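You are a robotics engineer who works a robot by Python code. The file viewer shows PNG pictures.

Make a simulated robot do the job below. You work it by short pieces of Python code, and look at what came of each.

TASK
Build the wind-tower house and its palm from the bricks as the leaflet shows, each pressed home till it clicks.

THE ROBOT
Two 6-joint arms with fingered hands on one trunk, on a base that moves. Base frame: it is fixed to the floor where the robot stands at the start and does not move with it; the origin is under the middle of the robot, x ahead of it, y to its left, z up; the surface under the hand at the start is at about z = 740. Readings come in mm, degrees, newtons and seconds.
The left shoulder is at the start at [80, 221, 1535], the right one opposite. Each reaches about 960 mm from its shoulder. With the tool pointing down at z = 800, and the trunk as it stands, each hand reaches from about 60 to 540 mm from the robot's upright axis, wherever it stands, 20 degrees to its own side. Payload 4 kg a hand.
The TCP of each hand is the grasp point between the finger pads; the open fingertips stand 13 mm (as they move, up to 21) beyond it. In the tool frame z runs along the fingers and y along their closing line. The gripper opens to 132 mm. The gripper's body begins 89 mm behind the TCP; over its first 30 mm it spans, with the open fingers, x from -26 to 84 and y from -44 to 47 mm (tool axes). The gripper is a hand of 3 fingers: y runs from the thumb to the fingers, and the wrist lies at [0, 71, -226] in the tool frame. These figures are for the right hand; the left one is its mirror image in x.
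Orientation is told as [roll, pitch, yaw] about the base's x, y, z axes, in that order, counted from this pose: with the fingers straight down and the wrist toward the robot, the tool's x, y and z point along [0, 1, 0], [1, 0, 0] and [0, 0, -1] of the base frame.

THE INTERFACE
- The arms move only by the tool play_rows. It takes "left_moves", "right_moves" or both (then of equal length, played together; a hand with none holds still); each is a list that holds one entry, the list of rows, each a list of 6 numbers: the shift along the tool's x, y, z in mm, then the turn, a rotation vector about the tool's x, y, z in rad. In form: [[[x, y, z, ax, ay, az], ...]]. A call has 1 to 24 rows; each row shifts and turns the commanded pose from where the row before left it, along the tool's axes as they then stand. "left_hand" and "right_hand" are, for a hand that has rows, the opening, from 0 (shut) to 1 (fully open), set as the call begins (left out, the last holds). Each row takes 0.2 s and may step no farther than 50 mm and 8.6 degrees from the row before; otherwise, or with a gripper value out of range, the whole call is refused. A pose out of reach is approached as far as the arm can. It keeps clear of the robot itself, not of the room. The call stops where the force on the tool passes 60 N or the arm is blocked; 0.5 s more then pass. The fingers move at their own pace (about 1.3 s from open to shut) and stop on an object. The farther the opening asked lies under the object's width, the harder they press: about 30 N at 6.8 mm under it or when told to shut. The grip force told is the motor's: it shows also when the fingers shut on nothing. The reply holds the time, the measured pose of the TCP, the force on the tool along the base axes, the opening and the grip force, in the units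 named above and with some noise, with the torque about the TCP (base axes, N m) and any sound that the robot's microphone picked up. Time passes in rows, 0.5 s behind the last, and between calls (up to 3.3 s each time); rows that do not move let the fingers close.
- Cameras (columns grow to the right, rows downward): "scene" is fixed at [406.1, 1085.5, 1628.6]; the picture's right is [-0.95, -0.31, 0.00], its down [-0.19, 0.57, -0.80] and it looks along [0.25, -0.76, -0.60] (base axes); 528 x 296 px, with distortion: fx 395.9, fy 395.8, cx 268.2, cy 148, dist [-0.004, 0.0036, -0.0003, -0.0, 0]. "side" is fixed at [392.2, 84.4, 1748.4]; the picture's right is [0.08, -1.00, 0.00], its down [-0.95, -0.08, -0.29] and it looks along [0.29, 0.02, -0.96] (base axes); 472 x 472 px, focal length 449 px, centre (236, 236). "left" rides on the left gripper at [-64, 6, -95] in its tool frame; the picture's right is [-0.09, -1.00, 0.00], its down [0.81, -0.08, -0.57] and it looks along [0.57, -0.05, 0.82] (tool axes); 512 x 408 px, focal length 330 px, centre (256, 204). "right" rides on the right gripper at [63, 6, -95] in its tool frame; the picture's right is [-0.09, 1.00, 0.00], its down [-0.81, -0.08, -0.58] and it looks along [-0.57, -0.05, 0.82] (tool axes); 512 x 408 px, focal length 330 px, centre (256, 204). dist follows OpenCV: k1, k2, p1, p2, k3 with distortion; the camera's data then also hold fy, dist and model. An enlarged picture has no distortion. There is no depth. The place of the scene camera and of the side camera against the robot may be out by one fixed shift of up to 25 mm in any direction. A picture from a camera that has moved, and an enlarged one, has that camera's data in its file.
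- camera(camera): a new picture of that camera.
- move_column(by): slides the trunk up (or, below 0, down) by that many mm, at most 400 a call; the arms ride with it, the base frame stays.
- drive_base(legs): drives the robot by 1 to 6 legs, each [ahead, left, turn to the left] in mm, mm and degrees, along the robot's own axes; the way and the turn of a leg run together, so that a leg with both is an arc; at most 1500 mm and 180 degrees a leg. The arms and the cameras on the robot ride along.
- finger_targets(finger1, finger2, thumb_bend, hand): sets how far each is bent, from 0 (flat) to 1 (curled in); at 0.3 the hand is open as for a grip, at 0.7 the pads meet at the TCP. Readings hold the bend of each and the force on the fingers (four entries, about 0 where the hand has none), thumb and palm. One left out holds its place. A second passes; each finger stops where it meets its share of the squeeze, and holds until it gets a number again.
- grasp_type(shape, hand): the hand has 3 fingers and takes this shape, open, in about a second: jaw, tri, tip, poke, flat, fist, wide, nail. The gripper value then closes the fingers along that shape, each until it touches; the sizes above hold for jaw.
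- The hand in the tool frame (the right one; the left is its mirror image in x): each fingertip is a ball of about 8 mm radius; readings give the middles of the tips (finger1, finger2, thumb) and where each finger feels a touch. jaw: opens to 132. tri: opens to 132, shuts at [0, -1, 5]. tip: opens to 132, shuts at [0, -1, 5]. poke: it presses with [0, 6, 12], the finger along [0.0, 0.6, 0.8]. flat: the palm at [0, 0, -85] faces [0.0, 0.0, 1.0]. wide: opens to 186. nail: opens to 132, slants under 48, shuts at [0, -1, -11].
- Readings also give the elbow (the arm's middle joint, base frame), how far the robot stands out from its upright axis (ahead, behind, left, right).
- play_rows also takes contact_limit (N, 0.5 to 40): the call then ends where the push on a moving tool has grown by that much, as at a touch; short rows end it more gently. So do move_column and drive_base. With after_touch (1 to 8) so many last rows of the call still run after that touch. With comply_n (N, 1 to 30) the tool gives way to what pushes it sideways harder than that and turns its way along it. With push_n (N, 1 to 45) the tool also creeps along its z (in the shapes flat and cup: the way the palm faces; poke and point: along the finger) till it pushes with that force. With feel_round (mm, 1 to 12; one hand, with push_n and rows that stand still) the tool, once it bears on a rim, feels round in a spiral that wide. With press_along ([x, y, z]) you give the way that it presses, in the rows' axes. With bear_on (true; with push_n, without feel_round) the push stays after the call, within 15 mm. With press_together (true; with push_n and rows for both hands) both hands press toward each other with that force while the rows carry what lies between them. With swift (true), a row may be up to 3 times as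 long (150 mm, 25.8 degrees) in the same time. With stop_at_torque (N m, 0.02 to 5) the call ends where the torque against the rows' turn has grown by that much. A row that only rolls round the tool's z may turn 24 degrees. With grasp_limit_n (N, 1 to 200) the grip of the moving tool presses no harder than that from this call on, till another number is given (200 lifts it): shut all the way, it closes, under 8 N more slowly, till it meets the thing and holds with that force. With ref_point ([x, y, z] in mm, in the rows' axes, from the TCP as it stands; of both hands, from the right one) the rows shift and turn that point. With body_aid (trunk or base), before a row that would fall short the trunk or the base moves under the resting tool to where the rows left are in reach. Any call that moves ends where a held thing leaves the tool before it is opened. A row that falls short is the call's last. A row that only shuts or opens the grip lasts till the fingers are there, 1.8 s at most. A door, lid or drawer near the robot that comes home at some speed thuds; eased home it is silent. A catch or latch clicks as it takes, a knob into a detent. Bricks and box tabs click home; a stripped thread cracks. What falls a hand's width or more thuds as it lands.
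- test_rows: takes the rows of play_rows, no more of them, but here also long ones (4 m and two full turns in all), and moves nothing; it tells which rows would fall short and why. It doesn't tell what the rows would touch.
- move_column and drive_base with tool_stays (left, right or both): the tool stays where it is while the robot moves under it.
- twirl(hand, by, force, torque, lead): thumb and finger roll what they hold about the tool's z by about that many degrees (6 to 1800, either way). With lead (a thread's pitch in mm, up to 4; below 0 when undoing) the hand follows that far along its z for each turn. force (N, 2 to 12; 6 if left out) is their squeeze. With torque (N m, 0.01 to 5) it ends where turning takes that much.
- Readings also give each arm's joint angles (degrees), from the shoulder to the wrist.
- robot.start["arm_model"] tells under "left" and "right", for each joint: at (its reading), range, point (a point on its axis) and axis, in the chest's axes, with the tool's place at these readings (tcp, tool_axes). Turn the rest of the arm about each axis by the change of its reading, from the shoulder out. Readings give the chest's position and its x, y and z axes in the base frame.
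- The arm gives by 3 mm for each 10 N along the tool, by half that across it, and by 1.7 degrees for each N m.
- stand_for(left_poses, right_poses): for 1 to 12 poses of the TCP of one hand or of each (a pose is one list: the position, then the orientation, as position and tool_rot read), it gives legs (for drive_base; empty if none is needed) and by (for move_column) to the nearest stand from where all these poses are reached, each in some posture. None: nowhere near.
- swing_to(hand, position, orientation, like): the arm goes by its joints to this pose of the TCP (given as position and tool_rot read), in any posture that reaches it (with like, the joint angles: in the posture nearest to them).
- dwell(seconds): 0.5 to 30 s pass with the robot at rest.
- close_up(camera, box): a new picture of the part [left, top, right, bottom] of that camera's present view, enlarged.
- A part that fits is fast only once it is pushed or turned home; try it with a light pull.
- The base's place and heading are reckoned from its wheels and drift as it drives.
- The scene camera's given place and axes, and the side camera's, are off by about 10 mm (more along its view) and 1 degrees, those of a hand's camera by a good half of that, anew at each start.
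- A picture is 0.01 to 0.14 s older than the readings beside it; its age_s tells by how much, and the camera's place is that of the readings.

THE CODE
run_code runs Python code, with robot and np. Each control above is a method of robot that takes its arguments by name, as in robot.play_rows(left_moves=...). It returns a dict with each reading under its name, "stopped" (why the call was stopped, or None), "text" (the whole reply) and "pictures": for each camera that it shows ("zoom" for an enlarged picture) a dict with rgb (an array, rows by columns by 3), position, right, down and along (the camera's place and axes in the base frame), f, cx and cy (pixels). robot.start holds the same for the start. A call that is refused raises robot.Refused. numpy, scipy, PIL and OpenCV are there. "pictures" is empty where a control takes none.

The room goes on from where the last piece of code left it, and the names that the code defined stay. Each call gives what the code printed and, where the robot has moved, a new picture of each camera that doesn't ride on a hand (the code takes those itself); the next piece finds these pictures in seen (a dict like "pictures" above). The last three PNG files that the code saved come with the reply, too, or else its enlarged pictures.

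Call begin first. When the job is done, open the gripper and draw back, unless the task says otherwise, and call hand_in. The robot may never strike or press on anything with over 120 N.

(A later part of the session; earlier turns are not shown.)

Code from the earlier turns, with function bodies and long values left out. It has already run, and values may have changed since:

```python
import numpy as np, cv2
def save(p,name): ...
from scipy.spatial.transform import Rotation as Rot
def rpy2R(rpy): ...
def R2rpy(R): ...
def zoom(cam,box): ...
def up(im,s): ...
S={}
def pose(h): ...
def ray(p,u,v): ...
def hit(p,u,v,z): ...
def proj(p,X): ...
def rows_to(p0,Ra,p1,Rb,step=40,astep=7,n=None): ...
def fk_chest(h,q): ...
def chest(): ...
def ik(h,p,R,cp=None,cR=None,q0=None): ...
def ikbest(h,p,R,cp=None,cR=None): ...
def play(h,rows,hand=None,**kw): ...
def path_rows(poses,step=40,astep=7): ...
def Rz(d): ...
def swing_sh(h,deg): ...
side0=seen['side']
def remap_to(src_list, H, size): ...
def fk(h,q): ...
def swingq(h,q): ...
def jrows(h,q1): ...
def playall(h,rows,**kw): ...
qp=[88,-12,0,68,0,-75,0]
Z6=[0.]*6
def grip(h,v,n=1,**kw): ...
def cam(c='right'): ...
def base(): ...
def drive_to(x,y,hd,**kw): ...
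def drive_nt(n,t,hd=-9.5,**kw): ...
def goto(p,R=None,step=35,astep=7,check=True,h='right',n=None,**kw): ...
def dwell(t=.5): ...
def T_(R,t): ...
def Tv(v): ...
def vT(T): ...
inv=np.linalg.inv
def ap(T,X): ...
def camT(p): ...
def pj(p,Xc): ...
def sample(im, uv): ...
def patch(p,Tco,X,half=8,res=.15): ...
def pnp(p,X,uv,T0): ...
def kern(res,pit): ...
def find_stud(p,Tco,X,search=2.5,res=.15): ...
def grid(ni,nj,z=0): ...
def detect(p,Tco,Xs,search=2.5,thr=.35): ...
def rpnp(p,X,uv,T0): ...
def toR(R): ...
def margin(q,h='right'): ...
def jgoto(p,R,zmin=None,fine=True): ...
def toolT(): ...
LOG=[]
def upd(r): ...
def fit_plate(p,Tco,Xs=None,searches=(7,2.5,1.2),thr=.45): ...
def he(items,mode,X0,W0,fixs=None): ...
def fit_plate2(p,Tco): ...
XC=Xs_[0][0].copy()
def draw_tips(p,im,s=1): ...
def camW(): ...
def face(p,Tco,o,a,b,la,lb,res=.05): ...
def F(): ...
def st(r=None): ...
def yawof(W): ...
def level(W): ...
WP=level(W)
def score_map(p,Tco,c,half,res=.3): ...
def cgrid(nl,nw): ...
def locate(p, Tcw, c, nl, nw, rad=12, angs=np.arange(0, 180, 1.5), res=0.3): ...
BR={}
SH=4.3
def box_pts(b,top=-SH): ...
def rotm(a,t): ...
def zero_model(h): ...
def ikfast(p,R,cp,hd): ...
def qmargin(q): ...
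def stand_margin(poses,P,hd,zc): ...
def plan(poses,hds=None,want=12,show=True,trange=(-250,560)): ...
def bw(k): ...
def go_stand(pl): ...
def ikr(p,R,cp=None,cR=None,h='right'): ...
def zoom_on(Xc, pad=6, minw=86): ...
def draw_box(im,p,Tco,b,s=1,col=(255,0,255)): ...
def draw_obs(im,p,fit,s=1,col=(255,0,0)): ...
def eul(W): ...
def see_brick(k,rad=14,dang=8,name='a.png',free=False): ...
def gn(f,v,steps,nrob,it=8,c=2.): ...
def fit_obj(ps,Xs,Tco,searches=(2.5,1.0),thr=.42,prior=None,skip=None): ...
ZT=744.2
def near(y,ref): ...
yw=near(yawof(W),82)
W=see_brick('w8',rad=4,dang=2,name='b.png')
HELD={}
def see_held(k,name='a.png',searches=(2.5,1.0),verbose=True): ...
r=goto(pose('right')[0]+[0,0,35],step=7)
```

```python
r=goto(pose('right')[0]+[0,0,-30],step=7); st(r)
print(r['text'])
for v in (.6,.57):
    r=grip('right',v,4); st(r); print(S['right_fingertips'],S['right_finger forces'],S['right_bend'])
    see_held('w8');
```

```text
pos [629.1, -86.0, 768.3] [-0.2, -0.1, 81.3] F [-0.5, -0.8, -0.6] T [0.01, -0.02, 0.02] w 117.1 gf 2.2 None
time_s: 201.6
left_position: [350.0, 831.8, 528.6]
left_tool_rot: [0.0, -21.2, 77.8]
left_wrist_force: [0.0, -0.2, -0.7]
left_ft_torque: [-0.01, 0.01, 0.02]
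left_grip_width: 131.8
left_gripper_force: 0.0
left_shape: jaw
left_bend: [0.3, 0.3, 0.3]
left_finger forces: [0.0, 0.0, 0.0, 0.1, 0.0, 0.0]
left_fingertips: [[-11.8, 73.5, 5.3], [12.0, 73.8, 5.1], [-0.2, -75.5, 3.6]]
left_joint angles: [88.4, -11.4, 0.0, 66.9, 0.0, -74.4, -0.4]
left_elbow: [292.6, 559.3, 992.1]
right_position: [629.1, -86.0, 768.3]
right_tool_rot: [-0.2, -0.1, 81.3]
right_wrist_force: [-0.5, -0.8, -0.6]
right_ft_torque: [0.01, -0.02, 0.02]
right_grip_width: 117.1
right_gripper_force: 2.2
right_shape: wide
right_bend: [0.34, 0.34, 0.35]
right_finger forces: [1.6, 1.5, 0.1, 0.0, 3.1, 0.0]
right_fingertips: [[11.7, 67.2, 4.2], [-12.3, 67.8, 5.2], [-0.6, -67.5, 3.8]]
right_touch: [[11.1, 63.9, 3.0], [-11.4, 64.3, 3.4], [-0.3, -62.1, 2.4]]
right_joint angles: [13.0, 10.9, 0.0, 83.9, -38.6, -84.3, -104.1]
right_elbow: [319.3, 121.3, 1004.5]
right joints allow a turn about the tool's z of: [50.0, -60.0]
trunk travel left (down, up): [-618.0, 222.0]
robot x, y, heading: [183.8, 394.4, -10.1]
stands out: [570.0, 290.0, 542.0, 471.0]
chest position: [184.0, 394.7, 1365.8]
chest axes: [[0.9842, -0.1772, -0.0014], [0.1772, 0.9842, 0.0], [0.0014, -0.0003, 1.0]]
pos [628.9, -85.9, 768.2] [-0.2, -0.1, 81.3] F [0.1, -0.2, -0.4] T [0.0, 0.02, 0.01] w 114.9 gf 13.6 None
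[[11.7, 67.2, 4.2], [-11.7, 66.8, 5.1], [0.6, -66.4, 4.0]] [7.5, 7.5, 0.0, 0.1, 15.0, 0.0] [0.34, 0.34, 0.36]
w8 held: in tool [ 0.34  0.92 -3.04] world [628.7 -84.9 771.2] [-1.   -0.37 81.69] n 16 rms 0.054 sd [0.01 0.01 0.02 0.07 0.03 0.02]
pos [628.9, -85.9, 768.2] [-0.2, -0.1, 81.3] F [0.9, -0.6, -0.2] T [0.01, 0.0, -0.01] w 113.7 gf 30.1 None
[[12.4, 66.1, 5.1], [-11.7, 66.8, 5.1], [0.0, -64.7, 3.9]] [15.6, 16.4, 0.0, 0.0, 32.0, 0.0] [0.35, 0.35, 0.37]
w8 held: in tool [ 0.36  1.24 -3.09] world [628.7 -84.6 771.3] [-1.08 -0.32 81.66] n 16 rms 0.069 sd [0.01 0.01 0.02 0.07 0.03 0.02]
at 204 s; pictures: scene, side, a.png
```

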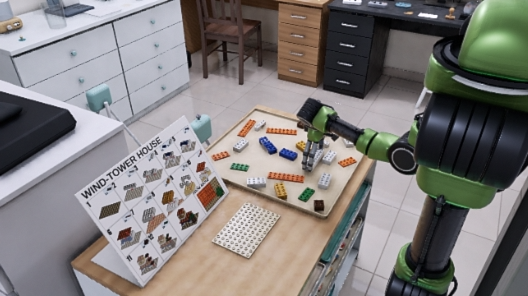

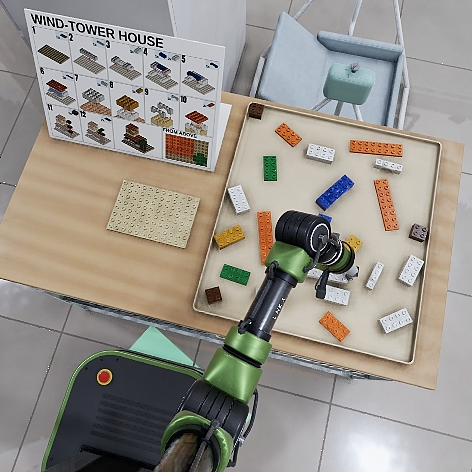

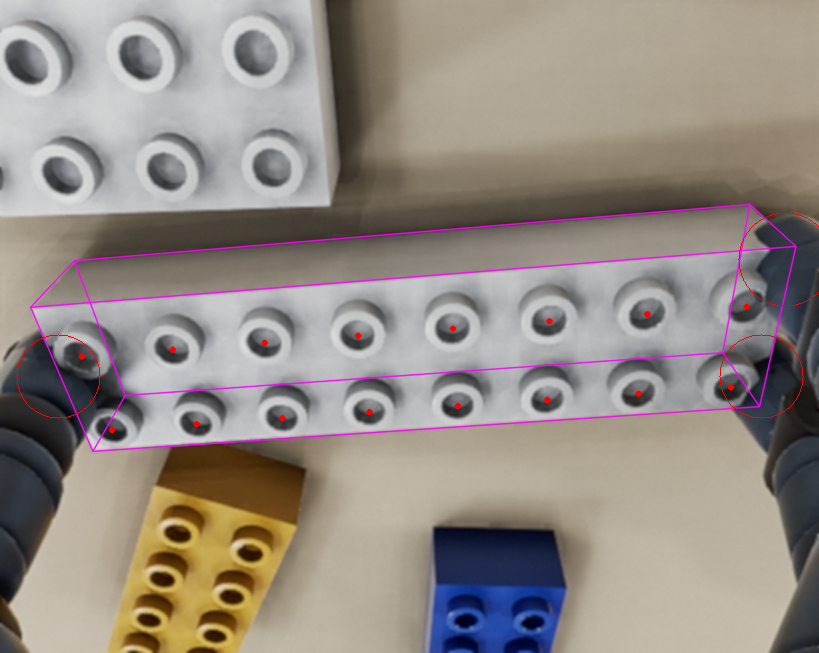

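```python
PLACED=[]   # dicts: k,i0,j0,ni,nj,z0,h  (z0 = stud-top level of what lies under it)
def model_studs():
    top={(i,j):0. for i in range(12) for j in range(8)}; X=[]
    lv=[(i,j,0.) for i in range(12) for j in range(8)]
    for q in PLACED:
        lv+=[(i,j,q['z0']+q['h']) for i in range(q['i0'],q['i0']+q['ni']) for j in range(q['j0'],q['j0']+q['nj'])]
    for i,j,z in lv:
        if any(q['i0']<=i<q['i0']+q['ni'] and q['j0']<=j<q['j0']+q['nj'] and abs(q['z0']-z)<1 for q in PLACED): continue
        X.append([16*i+8,16*j+8,z])
    return np.array(X,float)
def ray_box(o,X,lo,hi):
    d=X-o; d=np.where(np.abs(d)<1e-9,1e-9,d); a=(lo-o)/d; b=(hi-o)/d
    t0=np.minimum(a,b).max(1); t1=np.maximum(a,b).min(1)
    return (t0<t1)&(t0<.995)&(t1>0)
def finger_occl(Xt):
    # Xt in tool frame; capsules from tips outward and up
    o=XC[:3,3]; occ=np.zeros(len(Xt),bool); d=Xt-o; L=np.linalg.norm(d,axis=1); d=d/L[:,None]
    for t in np.array(S['right_fingertips']):
        s=np.sign(t[1]); kn=np.array([t[0],s*max(abs(t[1])*.6+36,48),-50.])
        for a in np.linspace(0,1,8):
            c=t+(kn-t)*a; v=c-o; al=d@v
            occ|=(np.linalg.norm(v-al[:,None]*d,axis=1)<9+4*a+1.5)&(al<L)
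    return occ
def visible(Tcp,X,held=True):
    o=inv(Tcp)[:3,3]; occ=np.zeros(len(X),bool)
    for dx,dy in((4,0),(-4,0),(0,4),(0,-4)):
        Y=X+[dx,dy,.3]
        for q in PLACED:
            occ|=ray_box(o,Y,np.array([16*q['i0'],16*q['j0'],q['z0']-SH]),np.array([16*(q['i0']+q['ni']),16*(q['j0']+q['nj']),q['z0']+q['h']-1]))
        if held and HELD.get('k'):
            b=BR[HELD['k']]; Tbp=inv(HELD['Ttb'])@XC@Tcp
            occ|=ray_box(ap(Tbp,o),ap(Tbp,Y),np.array([-8*b['nl'],-8*b['nw'],-SH-b['h']]),np.array([8*b['nl'],8*b['nw'],0]))
    occ|=finger_occl(ap(XC@Tcp,X))
    Xc=ap(Tcp,X); uv=pj(dict(f=330.1,cx=256,cy=204),Xc)
    v=o-X; el=v[:,2]/np.linalg.norm(v,axis=1)
    return ~occ&(Xc[:,2]>30)&(uv[:,0]>8)&(uv[:,0]<504)&(uv[:,1]>8)&(uv[:,1]<400)&(el>.45)
def draw_model(im,p,Tcp,s,col=(0,160,255)):
    c=pj(p,ap(Tcp,[[0,0,-SH],[192,0,-SH],[192,128,-SH],[0,128,-SH]]))*s; cv2.polylines(im,[(c*16).astype(np.int32)],True,col,1,cv2.LINE_AA,4)
    for q in PLACED:
        z=q['z0']+q['h']-SH; a,b_,c_,d=16*q['i0'],16*q['j0'],16*(q['i0']+q['ni']),16*(q['j0']+q['nj'])
        c=pj(p,ap(Tcp,[[a,b_,z],[c_,b_,z],[c_,d,z],[a,d,z]]))*s; cv2.polylines(im,[(c*16).astype(np.int32)],True,col,1,cv2.LINE_AA,4)
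def see_plate(searches=(2.5,1.0),name='b.png',verbose=True,p=None):
    global WP
    Tcp=inv(camW())@WP; X=model_studs(); X=X[visible(Tcp,X)]
    if p is None: p=zoom_on(ap(Tcp,X),pad=22)
    ft=fit_obj([p],X,Tcp,searches=searches,prior=[20,20,20,.02,.02,.2])
    W=camW()@ft['T']; WP=level(W)
    if verbose: print('plate',W[:3,3].round(1),eul(W),'n',ft['n'],'/',len(X),'rms %.3f'%ft['rms'],'sd',ft['sd'].round(2))
    if name:
        im=up(p['rgb'],2); draw_model(im,p,ft['T'],2); draw_obs(im,p,ft,2)
        if HELD.get('k'): draw_box(im,p,inv(XC)@HELD['Ttb'],BR[HELD['k']],2)
        save(im,name)
    return ft
def target(k,i0,j0,along,z0):
    b=BR[k]; ni,nj=(b['nl'],b['nw']) if along=='i' else (b['nw'],b['nl'])
    return dict(k=k,i0=i0,j0=j0,ni=ni,nj=nj,z0=z0,h=b['h'],along=along)
def tgtT(q,toolyaw):
    # seated pose in the plate frame, turned so that the tool has about this yaw
    best=None
    for a in (0,90,180,270):
        if q['ni']!=q['nj'] and (a%180==0)!=(q['along']=='i'): continue
        T=T_(Rz(a),[16*q['i0']+8*q['ni'],16*q['j0']+8*q['nj'],q['z0']+q['h']])
        y=R2rpy((WP@T@inv(HELD['Ttb']))[:3,:3])[2]; d=abs((y-toolyaw+180)%360-180)
        if best is None or d<best[0]: best=(d,T)
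    return best[1]
def lift(dz): return T_(np.eye(3),[0,0,dz])
def tool_for(Tpb): A=WP@Tpb@inv(HELD['Ttb']); return A[:3,3],A[:3,:3]
TQ=target('w8',0,6,'i',0.); TT=tgtT(TQ,80)
r=goto(pose('right')[0]+[0,0,70],step=12)
pl=plan([tool_for(TT),tool_for(lift(50)@TT)])
```

```text
plan margin 10.3 n 116 t 550 hd -10.1 zc 1380 | now n 116 t 419 zc 1366
at 206 s; pictures: scene, side
```

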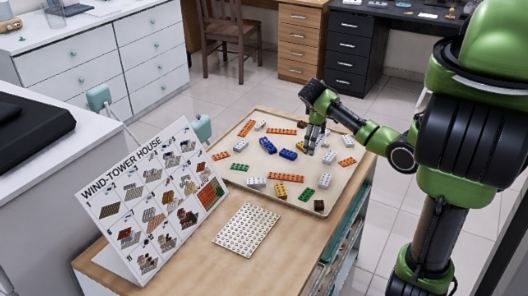

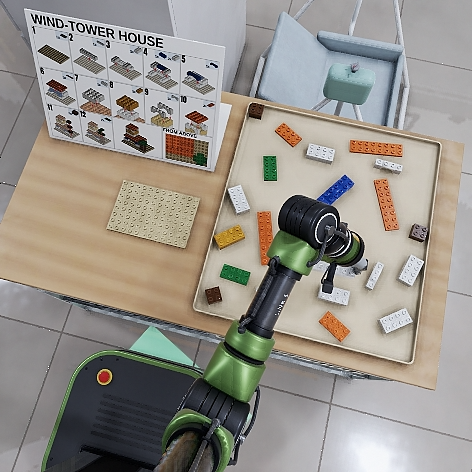

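```python
pL=robot.start['pictures']; 
p1=cam('left')
r=playall('left',jrows('left',[88,-12,0,68,0,-100,-110])); print(S['left_position'],S['left_tool_rot'],S['stands out'])
p2=cam('left'); print(p2['position'],p2['along'],p2['right'])
save(np.hstack([up(p1['rgb'],1.5),up(p2['rgb'],1.5)]),'a.png')
for p_,R_ in (tool_for(TT),tool_for(lift(50)@TT)):
    for zc in (1366,1320): print(zc,ikfast(p_,R_,np.r_[chest()[0][:2],zc],base()[2]))
```

```text
[394.4, 626.0, 631.2] [-58.3, -40.0, 7.3] [572.0, 290.0, 498.0, 471.0]
[325.5 664.6 714.3] [ 0.5941 -0.3219 -0.7372] [-0.8008 -0.1504 -0.5796]
1366 None
1320 [-31.47231667  50.77179064   0.          24.65745985 -33.44130093 -98.60994955 -56.62164884]
1366 [-31.47231667  49.90069799   0.          27.08158261 -33.58106419 -99.90485715 -57.49037293]
1320 [ -31.47231667   45.75793504    0.           42.87809491  -35.31852017 -109.52649917  -64.29854601]
at 214 s; pictures: scene, side, a.png
```

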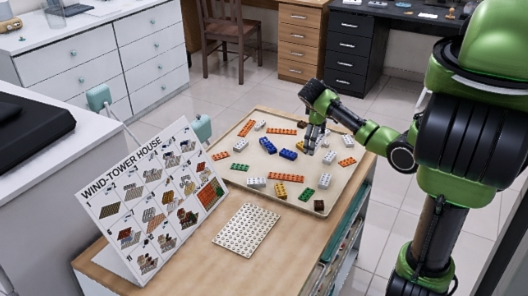

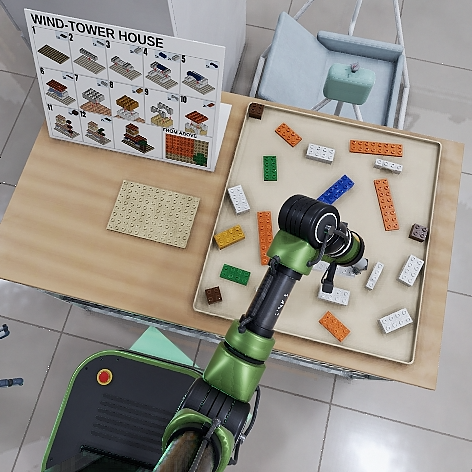

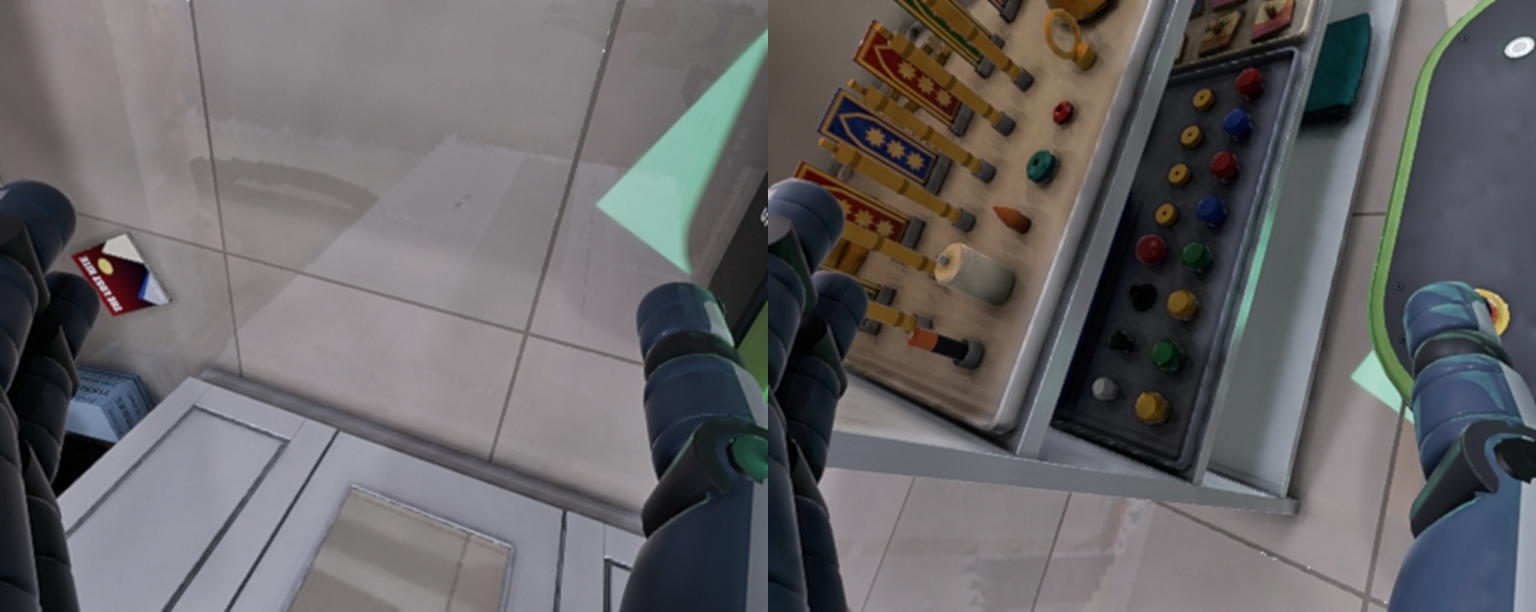

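```python
r=playall('left',jrows('left',qp))
r=playall('left',jrows('left',[88,-22,0,75,0,-75,90])); print(S['left_position'],S['left_tool_rot'],S['stands out'])
p1=cam('left'); print(p1['position'],p1['along'],p1['right'])
for q in ([88,-22,0,75,0,-75,-60],[88,-22,0,75,0,-60,160],[88,-22,0,75,0,-60,-90],[88,-25,0,85,60,-70,-100]):
    p_,R_,_=fk('left',q); print(q,p_.round(),(R_@[.57,-.05,.82]).round(2))
save(up(p1['rgb'],1.5),'a.png')
```

```text
[226.4, 680.1, 564.3] [27.7, -36.8, 150.7] [572.0, 290.0, 418.0, 472.0]
[299.  752.4 610.9] [-0.6346 -0.6616 -0.3996] [ 0.7148 -0.306  -0.6287]
[88, -22, 0, 75, 0, -75, -60] [397. 685. 549.] [ 0.23  0.4  -0.89]
[88, -22, 0, 75, 0, -60, 160] [275. 638. 562.] [ 0.21 -0.79 -0.58]
[88, -22, 0, 75, 0, -60, -90] [412. 695. 552.] [ 0.58  0.37 -0.72]
[88, -25, 0, 85, 60, -70, -100] [560. 737. 753.] [ 0.82  0.56 -0.1 ]
at 230 s; pictures: scene, side, a.png
```

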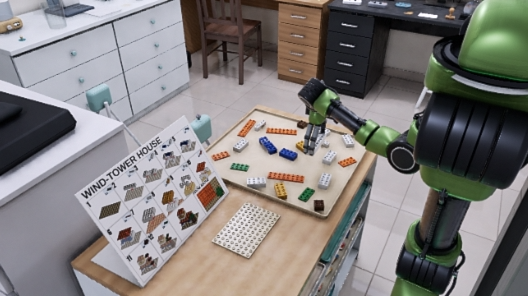

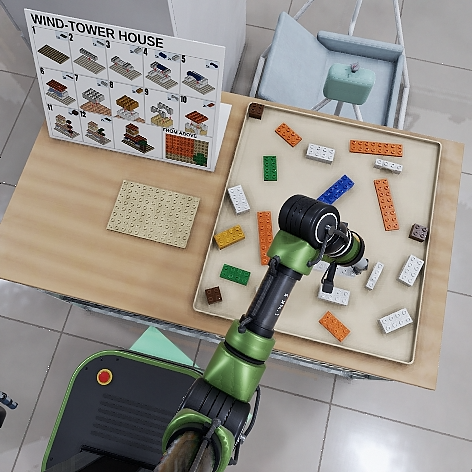

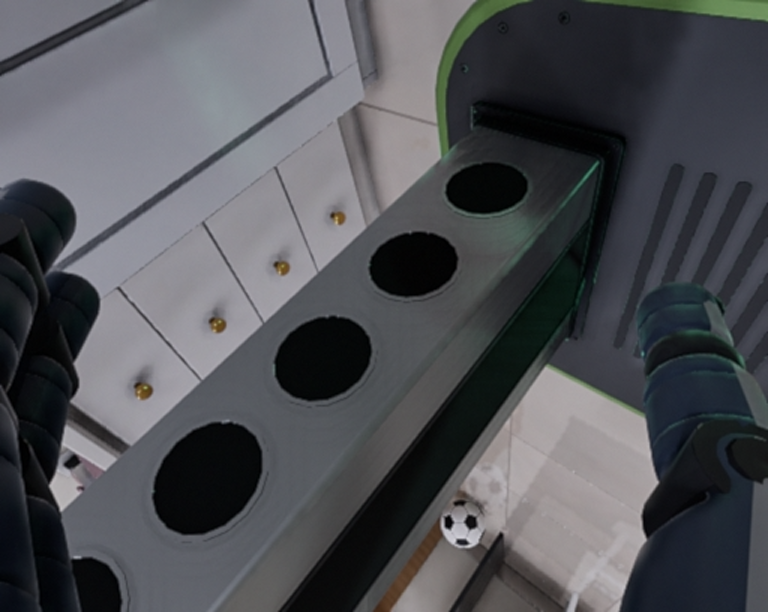

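```python
print(hit(p1,0,0,0)) if False else None
q=[88,-22,0,75,0,-45,-50]; p_,R_,_=fk('left',q); print(p_.round(),(R_@[.57,-.05,.82]).round(2))
r=playall('left',jrows('left',q)); p1=cam('left'); print(S['stands out'],p1['position'],p1['along'],p1['right'])
im=up(p1['rgb'],2)
for x in range(0,801,200):
    for y in range(700,1501,200):
        Xc=ap(inv(camT(p1)),[x,y,0])
        if Xc[2]>50:
            u=(pj(p1,Xc)*2).astype(int); cv2.circle(im,tuple(u),3,(255,0,0),-1); cv2.putText(im,f'{x},{y}',tuple(u),0,.5,(255,255,0),1)
save(im,'a.png')
qp=[88,-22,0,75,0,-75,10]; r=playall('left',jrows('left',qp)); print(S['left_position'],S['stands out'])
```

```text
[415. 811. 560.] [ 0.19  0.81 -0.55]
[572.0, 290.0, 502.0, 472.0] [396.7 717.3 622.2] [ 0.1745  0.8162 -0.5509] [-0.6171 -0.3453 -0.707 ]
[316.2, 744.8, 531.7] [572.0, 290.0, 452.0, 472.0]
at 245 s; pictures: scene, side, a.png
```

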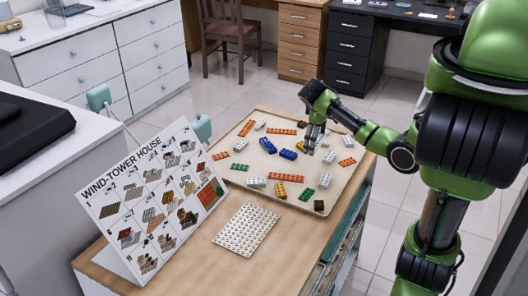

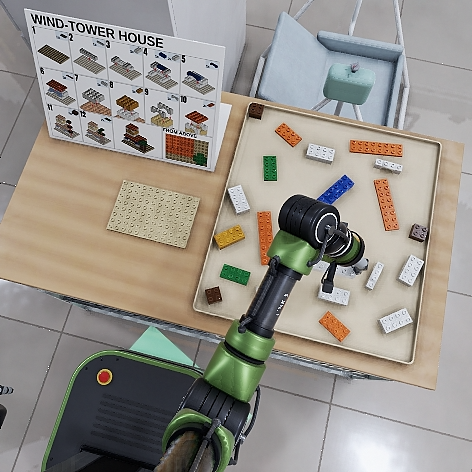

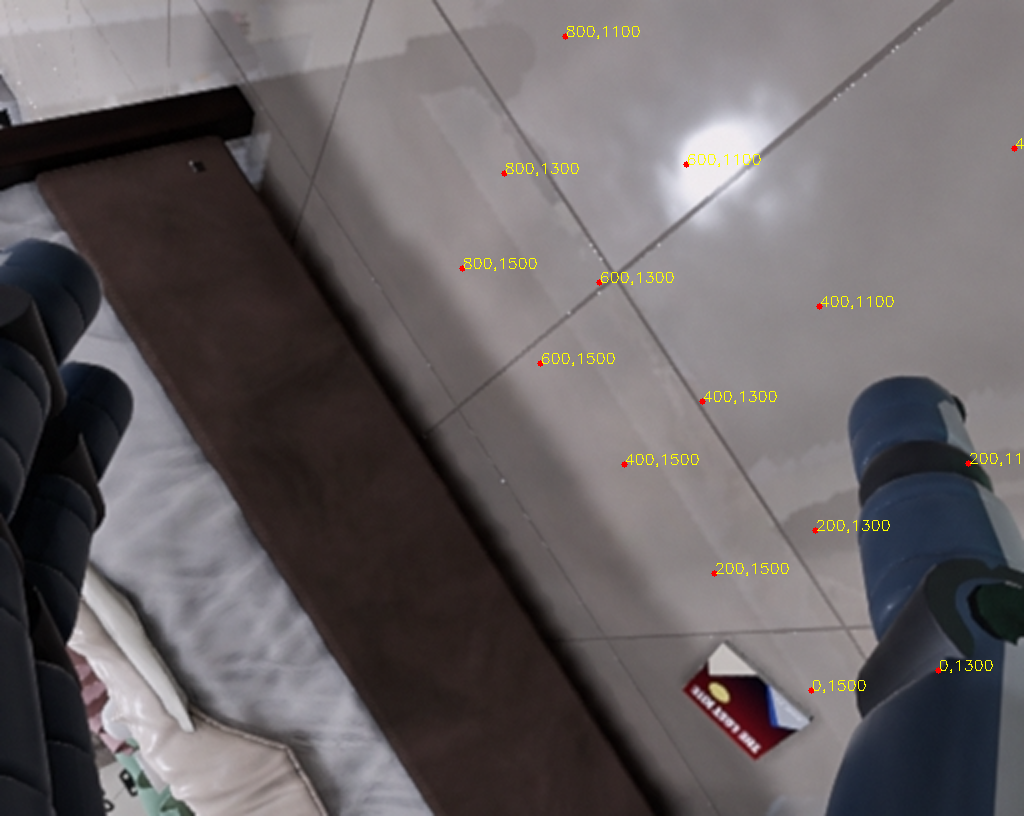

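```python
pl=plan([tool_for(TT),tool_for(lift(50)@TT)],trange=(-250,700),want=14); go_stand(pl)
r=jgoto(*tool_for(lift(45)@TT)); dwell(); st(r); print(S['right_joint angles'],base())
fb=see_held('w8'); fp=see_plate(searches=(7,2.5,1))
```

```text
plan margin 14.8 n 116 t 670 hd -10.1 zc 1380 | now n 116 t 419 zc 1366
pos [795.6, 326.7, 811.3] [0.7, -0.1, 79.6] F [0.1, 0.0, -0.4] T [0.0, 0.0, 0.01] w 112.8 gf 29.6 None
[-8.5, 26.5, 0.0, 66.4, -39.8, -98.2, -85.7] [225.2 646.4 -10.2]
w8 held: in tool [ 0.14  0.87 -3.23] world [795.7 327.6 814.5] [ 1.11  0.06 79.81] n 16 rms 0.068 sd [0.01 0.01 0.02 0.07 0.03 0.02]
plate [696.9 410.3 750.2] [  -0.08    0.13 -100.46] n 43 / 45 rms 0.034 sd [0.01 0.01 0.06 0.03 0.02 0.01]
at 252 s; pictures: scene, side, a.png, b.png
```

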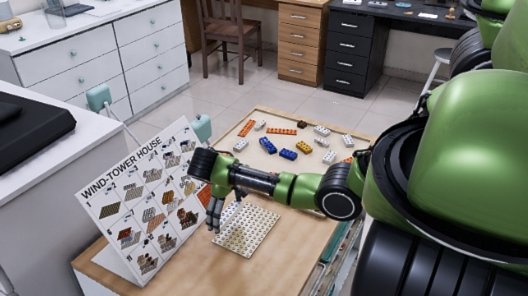

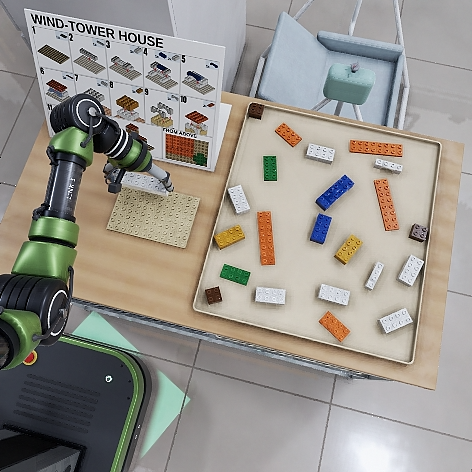

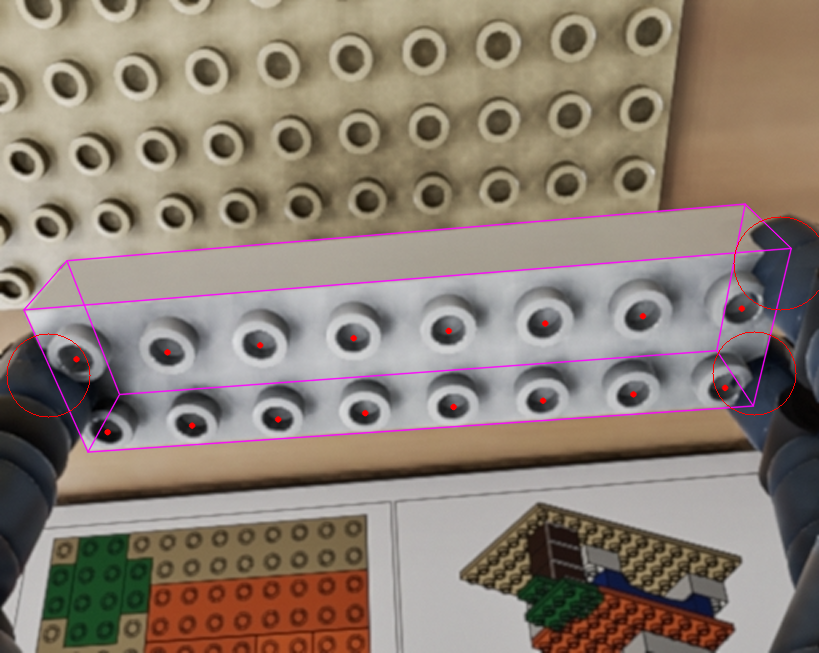

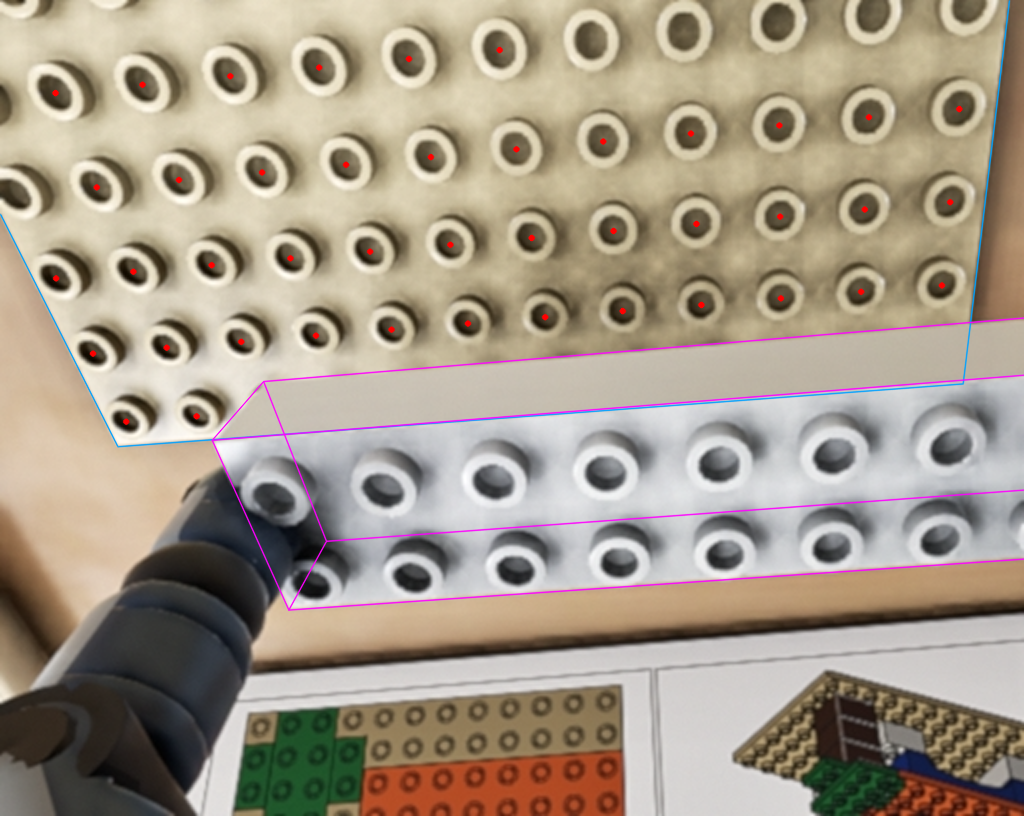

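```python
def measure(names=(None,None),verbose=False):
    fb=see_held(HELD['k'],name=names[0],verbose=verbose); fp=see_plate(name=names[1],verbose=verbose)
    Tpb=inv(fp['T'])@fb['T']
    E=Tpb[:3,3]-TT[:3,3]; a=np.degrees(Rot.from_matrix(Tpb[:3,:3]@TT[:3,:3].T).as_rotvec())
    print('err ijz',E.round(2),'rot',a.round(2),'| n',fb['n'],fp['n'],'rms %.2f %.2f'%(fb['rms'],fp['rms']),'inhand',HELD['Ttb'][:3,3].round(1))
    return Tpb,E,a
def relmove(D,step=6,astep=3,pad=0,**kw):
    rows=rows_to(np.zeros(3),np.eye(3),D[:3,3],D[:3,:3],step,astep)+[Z6]*pad
    return playall('right',rows,**kw)
def servo(dz,tol=.3,atol=.3,it=5,gain=1.,**kw):
    for i in range(it+1):
        Tpb,E,a=measure()
        if (np.hypot(*E[:2])<tol and abs(E[2]-dz)<1 and abs(a[2])<atol and np.hypot(*a[:2])<2*atol) or i==it: return Tpb,E,a
        D=HELD['Ttb']@inv(Tpb)@lift(dz)@TT@inv(HELD['Ttb'])
        r=relmove(D,pad=1,**kw)
        if r['stopped']: return None
servo(12,it=1); servo(7,it=5); st()
```

```text
err ijz [-0.7  -0.03 45.51] rot [-1.04 -0.18  0.28] | n 16 43 rms 0.05 0.03 inhand [ 0.2  0.9 -3.2]
err ijz [ 0.84 -0.7  11.4 ] rot [-0.24 -0.13 -0.25] | n 16 29 rms 0.06 0.04 inhand [ 0.2  0.9 -3.2]
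err ijz [ 0.83 -0.7  11.43] rot [-0.23 -0.15 -0.25] | n 16 29 rms 0.06 0.04 inhand [ 0.2  0.9 -3.2]
err ijz [-0.14 -0.6   7.12] rot [0.04 0.05 0.17] | n 16 29 rms 0.05 0.05 inhand [ 0.1  0.9 -3.2]
err ijz [-0.23  0.21  7.14] rot [0.09 0.09 0.23] | n 16 27 rms 0.05 0.06 inhand [ 0.1  0.9 -3.2]
err ijz [0.09 0.29 6.31] rot [ 0.08  0.07 -0.23] | n 16 27 rms 0.07 0.05 inhand [ 0.1  0.9 -3.2]
err ijz [0.16 0.25 6.33] rot [ 0.05  0.08 -0.27] | n 16 27 rms 0.06 0.05 inhand [ 0.1  0.9 -3.2]
pos [795.0, 324.9, 772.9] [-0.5, -0.2, 79.1] F [-0.4, -0.2, 0.5] T [0.02, -0.02, -0.04] w 112.8 gf 29.5
at 256 s; pictures: scene, side, 307_zoom.png, 309_zoom.png, 310_zoom.png
```

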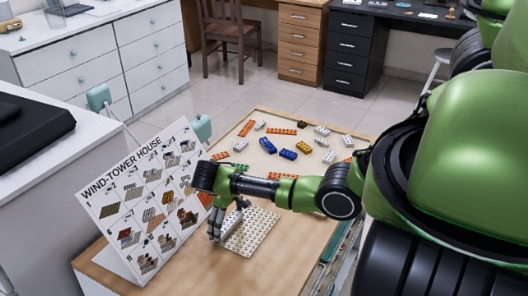

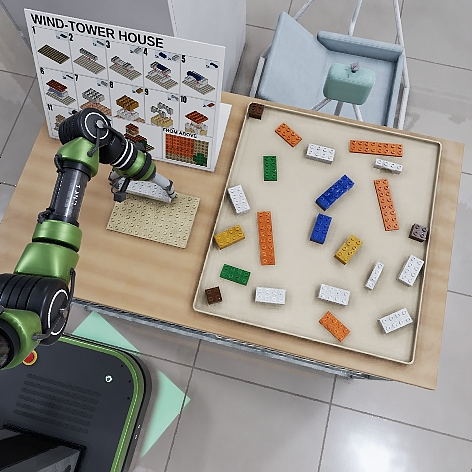

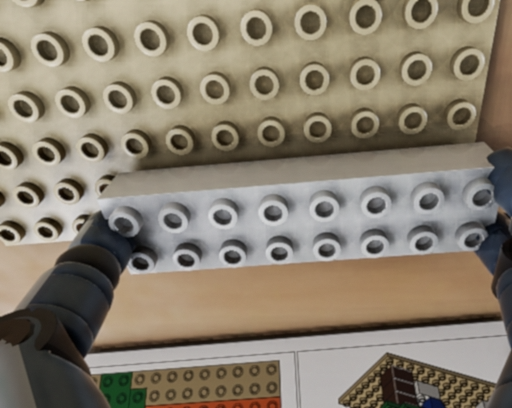

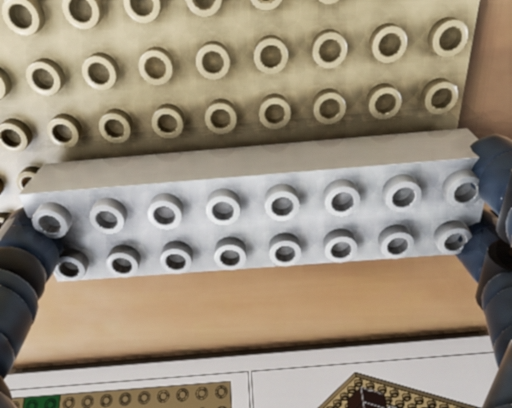

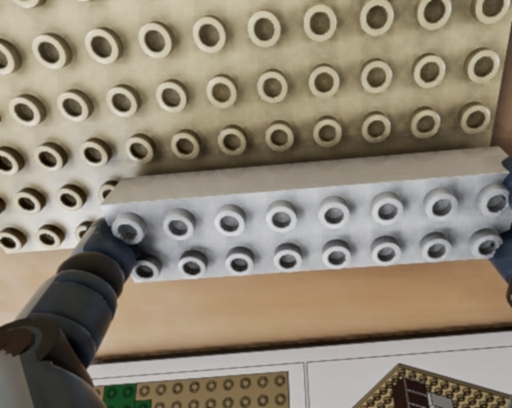

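```python
def down(d,step=.8,**kw):
    n=int(np.ceil(abs(d)/step)); v=pose('right')[1].T@[0,0,-d/n]
    return play('right',[[float(x) for x in v]+[0,0,0]]*n,**kw)
r=down(7,contact_limit=5); st(r); measure((None,'b.png'));
```

```text
pos [795.7, 325.4, 768.9] [-0.5, -0.1, 79.1] F [1.0, 0.8, -0.6] T [-0.04, -0.01, -0.01] w 112.4 gf 29.1 stopped in row 9 (right hand): the force on the tool changed by as much as was asked; the commanded pose now lies on the row's line, as far along as the tool got
err ijz [0.08 0.28 3.41] rot [-0.12 -0.01 -0.05] | n 16 26 rms 0.05 0.05 inhand [ 0.1  0.9 -3.3]
at 258 s; pictures: scene, side, b.png
```

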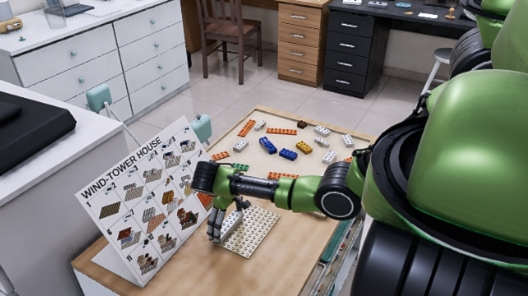

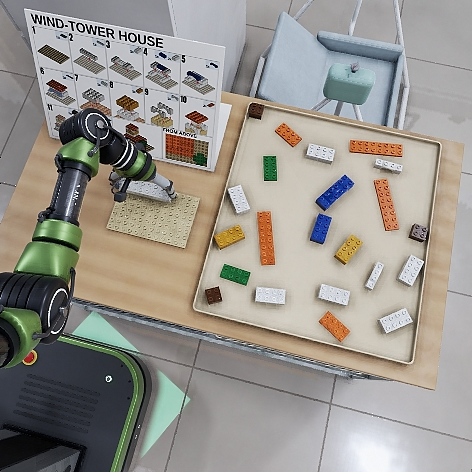

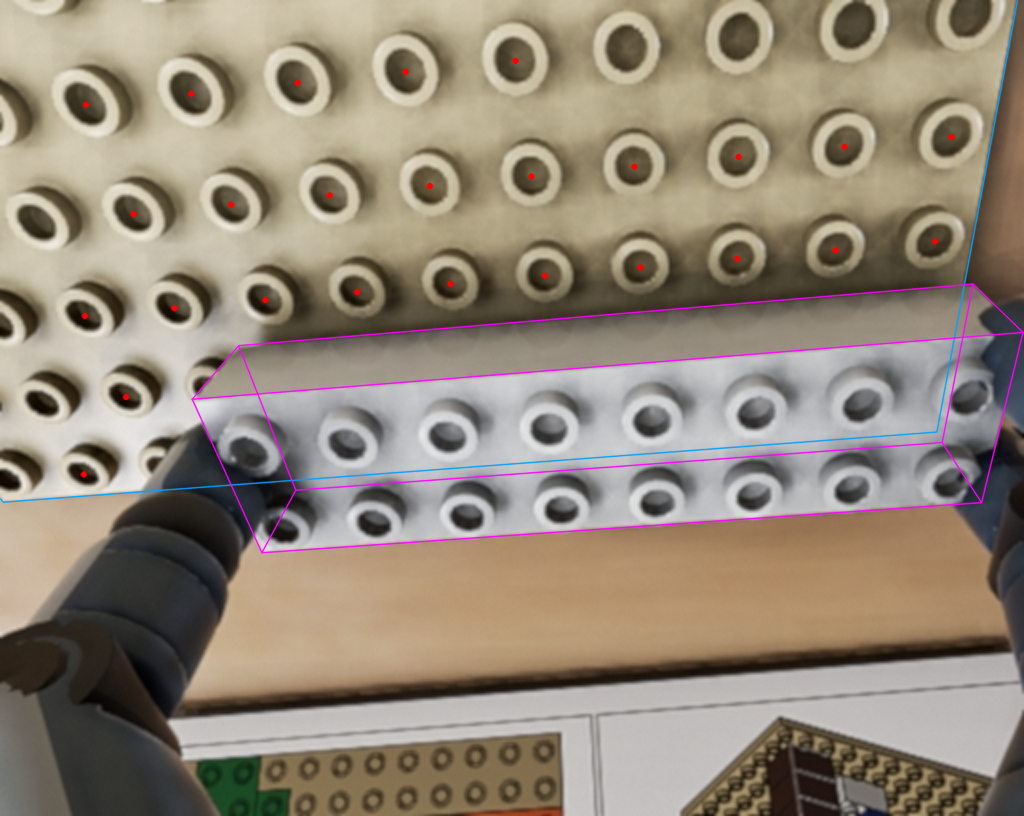

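```python
for f in (12,25):
    r=play('right',[Z6]*8,push_n=f); st(r); print(S['right_finger forces'],S.get('right_touch')); Tpb,E,a=measure()
print(r['text'])
```

```text
pos [796.7, 324.6, 769.7] [-0.6, -0.1, 79.1] F [-4.1, 0.0, 12.2] T [0.03, 0.04, 0.0] w 112.3 gf 27.5 None
[13.5, 15.8, 0.0, 0.0, 29.2, 0.0] [[12.5, 64.6, 4.8], [-11.9, 64.2, 2.7], [-0.3, -62.8, 0.9]]
err ijz [0.06 0.39 3.23] rot [-0.41 -0.01 -0.02] | n 16 26 rms 0.04 0.05 inhand [ 0.2  1.  -3.9]
pos [796.7, 325.3, 768.5] [-0.7, 0.0, 79.1] F [-3.4, -0.8, 24.5] T [0.13, 0.02, -0.01] w 111.9 gf 26.7 None
[13.1, 13.2, 0.0, 0.0, 27.7, 0.1] [[11.5, 65.1, 4.8], [-11.8, 64.4, 3.6], [0.3, -63.4, 1.5]]
err ijz [0.04 0.52 3.04] rot [-0.76 -0.12 -0.07] | n 16 26 rms 0.06 0.05 inhand [ 0.2  1.1 -4.7]
time_s: 261.9
left_position: [358.7, 996.1, 545.6]
left_tool_rot: [3.7, -18.2, 85.6]
left_wrist_force: [-0.1, 0.1, 0.4]
left_mean force: [0.04, 0.08, 0.18]
left_ft_torque: [0.02, 0.04, -0.02]
left_grip_width: 131.8
left_gripper_force: 0.1
left_shape: jaw
left_bend: [0.3, 0.3, 0.3]
left_finger forces: [0.1, 0.0, 0.0, 0.1, 0.0, 0.1]
left_fingertips: [[-11.8, 73.5, 5.3], [12.0, 73.8, 5.1], [-0.2, -75.5, 3.6]]
left_joint angles: [88.3, -22.2, 0.0, 75.6, -0.1, -75.4, 9.5]
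left_elbow: [319.3, 742.5, 1015.3]
right_position: [796.7, 325.3, 768.5]
right_tool_rot: [-0.7, 0.0, 79.1]
right_wrist_force: [-3.4, -0.8, 24.5]
right_mean force: [-4.22, -0.08, 21.54]
right_ft_torque: [0.13, 0.02, -0.01]
right_grip_width: 111.9
right_gripper_force: 26.7
right_shape: wide
right_bend: [0.35, 0.35, 0.37]
right_finger forces: [13.1, 13.2, 0.0, 0.0, 27.7, 0.1]
right_fingertips: [[12.7, 66.5, 5.0], [-11.2, 66.1, 5.6], [0.7, -65.4, 3.5]]
right_touch: [[11.5, 65.1, 4.8], [-11.8, 64.4, 3.6], [0.3, -63.4, 1.5]]
right_joint angles: [-8.3, 27.6, 0.0, 57.0, -39.4, -91.1, -79.3]
right_elbow: [473.7, 405.3, 1060.6]
right joints allow a turn about the tool's z of: [70.0, -80.0]
trunk travel left (down, up): [-630.0, 210.0]
robot x, y, heading: [225.2, 646.4, -10.2]
stands out: [663.0, 290.0, 453.0, 301.0]
chest position: [224.8, 645.6, 1378.0]
chest axes: [[0.9837, -0.1798, 0.0011], [0.1798, 0.9837, -0.0008], [-0.001, 0.0009, 1.0]]
at 262 s; pictures: scene, side, 318_zoom.png, 320_zoom.png, 321_zoom.png
```

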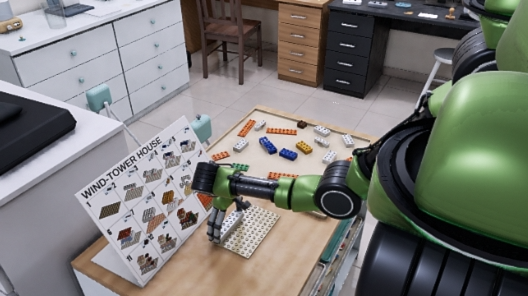

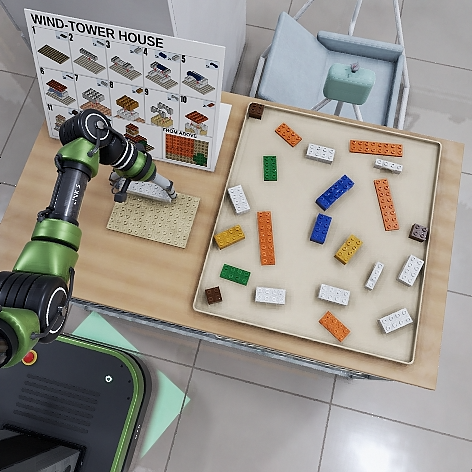

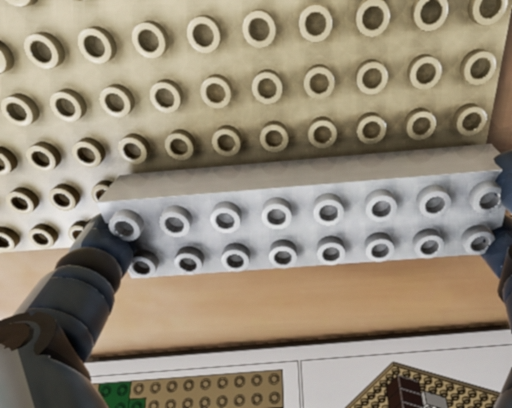

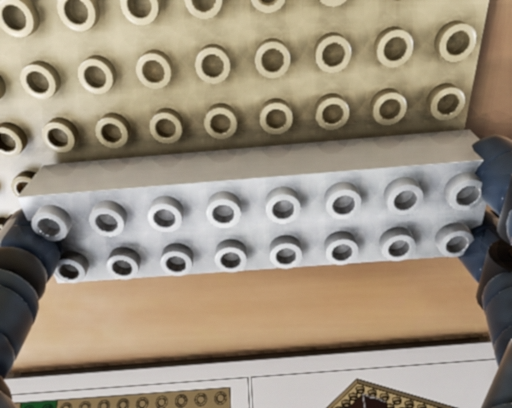

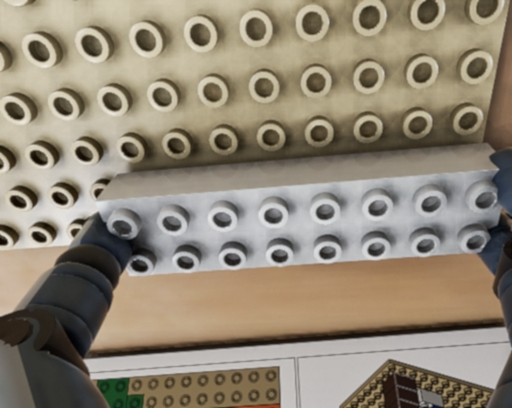

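```python
r=play('right',[[.5,0,0,0,0,0]]+[Z6]*11,push_n=40); st(r); print(S['right_finger forces'],S.get('right_touch'),S['right_mean force']); Tpb,E,a=measure((None,'b.png'))
print([l for l in r['text'].split('\n') if not l.startswith(('left','right'))])
```

```text
pos [797.3, 324.9, 758.1] [-1.2, 2.2, 78.8] F [-3.7, 1.7, 38.2] T [-1.14, 0.16, -0.13] w 110.9 gf 20.0 None
[9.1, 8.7, 0.0, 0.0, 38.5, 0.0] [[10.8, 64.4, 4.0], [-11.9, 63.9, 4.6], [-1.4, -68.0, -0.3]] [-4.51, -0.26, 33.87]
Traceback (most recent call last):
  File "code51", line 1, in <module>
    r=play('right',[[.5,0,0,0,0,0]]+[Z6]*11,push_n=40); st(r); print(S['right_finger forces'],S.get('right_touch'),S['right_mean force']); Tpb,E,a=measure((None,'b.png'))
                                                                                                                                                   ~~~~~~~^^^^^^^^^^^^^^^^
  File "code48", line 2, in measure
    fb=see_held(HELD['k'],name=names[0],verbose=verbose); fp=see_plate(name=names[1],verbose=verbose)
  File "code41", line 6, in see_held
    HELD['Ttb']=XC@ft['T']; HELD['k']=k
                   ~~^^^^^
TypeError: 'NoneType' object is not subscriptable
at 265 s; pictures: scene, side, 324_zoom.png
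```

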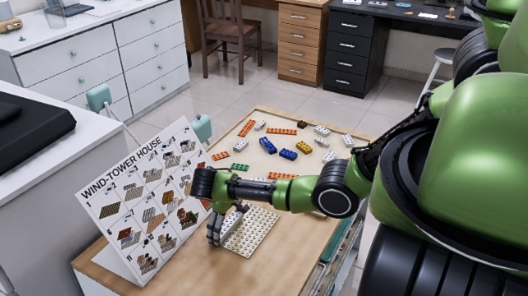

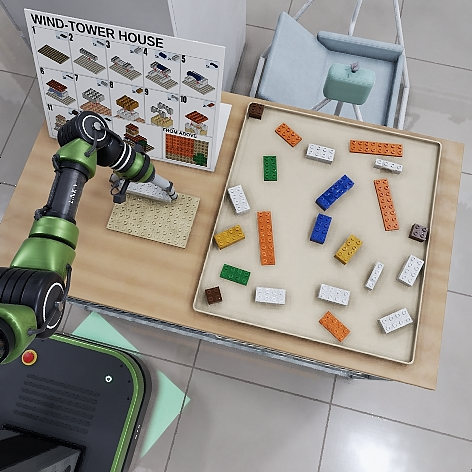

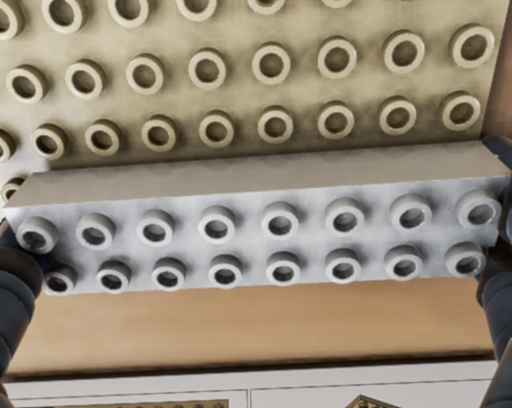

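```python
print([l for l in LOG[-1].split('\n') if not l.startswith(('left','right'))])
r=down(-5,step=1); st(r)
r=grip('right',.76,2); st(r)
r=down(-30,step=5); st(r)
def check(name='a.png',T=None,k=None,searches=(3,1)):
    # pose of the free brick against the plate
    T=TT if T is None else T; k=k or TQ['k']; b=BR[k]
    HELD['k']=k; HELD['Ttb']=inv(toolT())@WP@lift(1.5)@T
    fp=see_plate(name=None,verbose=False,searches=(4,1))
    HELD['Ttb']=XC@fp['T']@lift(1.5)@T
    fb=see_held(k,name=name,verbose=False,searches=searches); HELD['k']=None
    Tpb=inv(fp['T'])@fb['T']; E=Tpb[:3,3]-T[:3,3]; a=np.degrees(Rot.from_matrix(Tpb[:3,:3]@T[:3,:3].T).as_rotvec())
    print('CHECK',k,'ijz',E.round(2),'rot',a.round(2),'| n',fb['n'],fp['n'],'rms %.2f %.2f'%(fb['rms'],fp['rms']),'plate',WP[:3,3].round(1),round(yawof(WP),2))
    return Tpb,E,a
check();
```

```text
['time_s: 264.5', 'trunk travel left (down, up): [-630.0, 210.0]', 'robot x, y, heading: [225.2, 646.4, -10.2]', 'stands out: [664.0, 290.0, 454.0, 301.0]', 'chest position: [221.5, 647.7, 1378.1]', 'chest axes: [[0.9837, -0.1797, 0.0026], [0.1797, 0.9837, -0.0017], [-0.0022, 0.0021, 1.0]]']
pos [797.3, 324.8, 758.2] [-1.0, 2.0, 78.9] F [-3.3, 2.6, 27.7] T [-1.03, 0.17, -0.28] w 111.0 gf 21.4 None
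pos [798.3, 325.0, 759.4] [-1.0, 2.2, 78.8] F [0.6, -0.3, 0.1] T [-0.02, 0.01, -0.01] w 145.7 gf 0.0 None
pos [795.7, 324.2, 773.2] [-0.3, 0.1, 79.4] F [1.1, -0.2, 0.2] T [0.02, 0.0, 0.01] w 145.2 gf 0.0 None
CHECK w8 ijz [-0.02  0.57  2.96] rot [-0.94 -0.11 -0.01] | n 16 29 rms 0.05 0.05 plate [699.2 409.8 749.7] -100.64
at 270 s; pictures: scene, side, a.png
```

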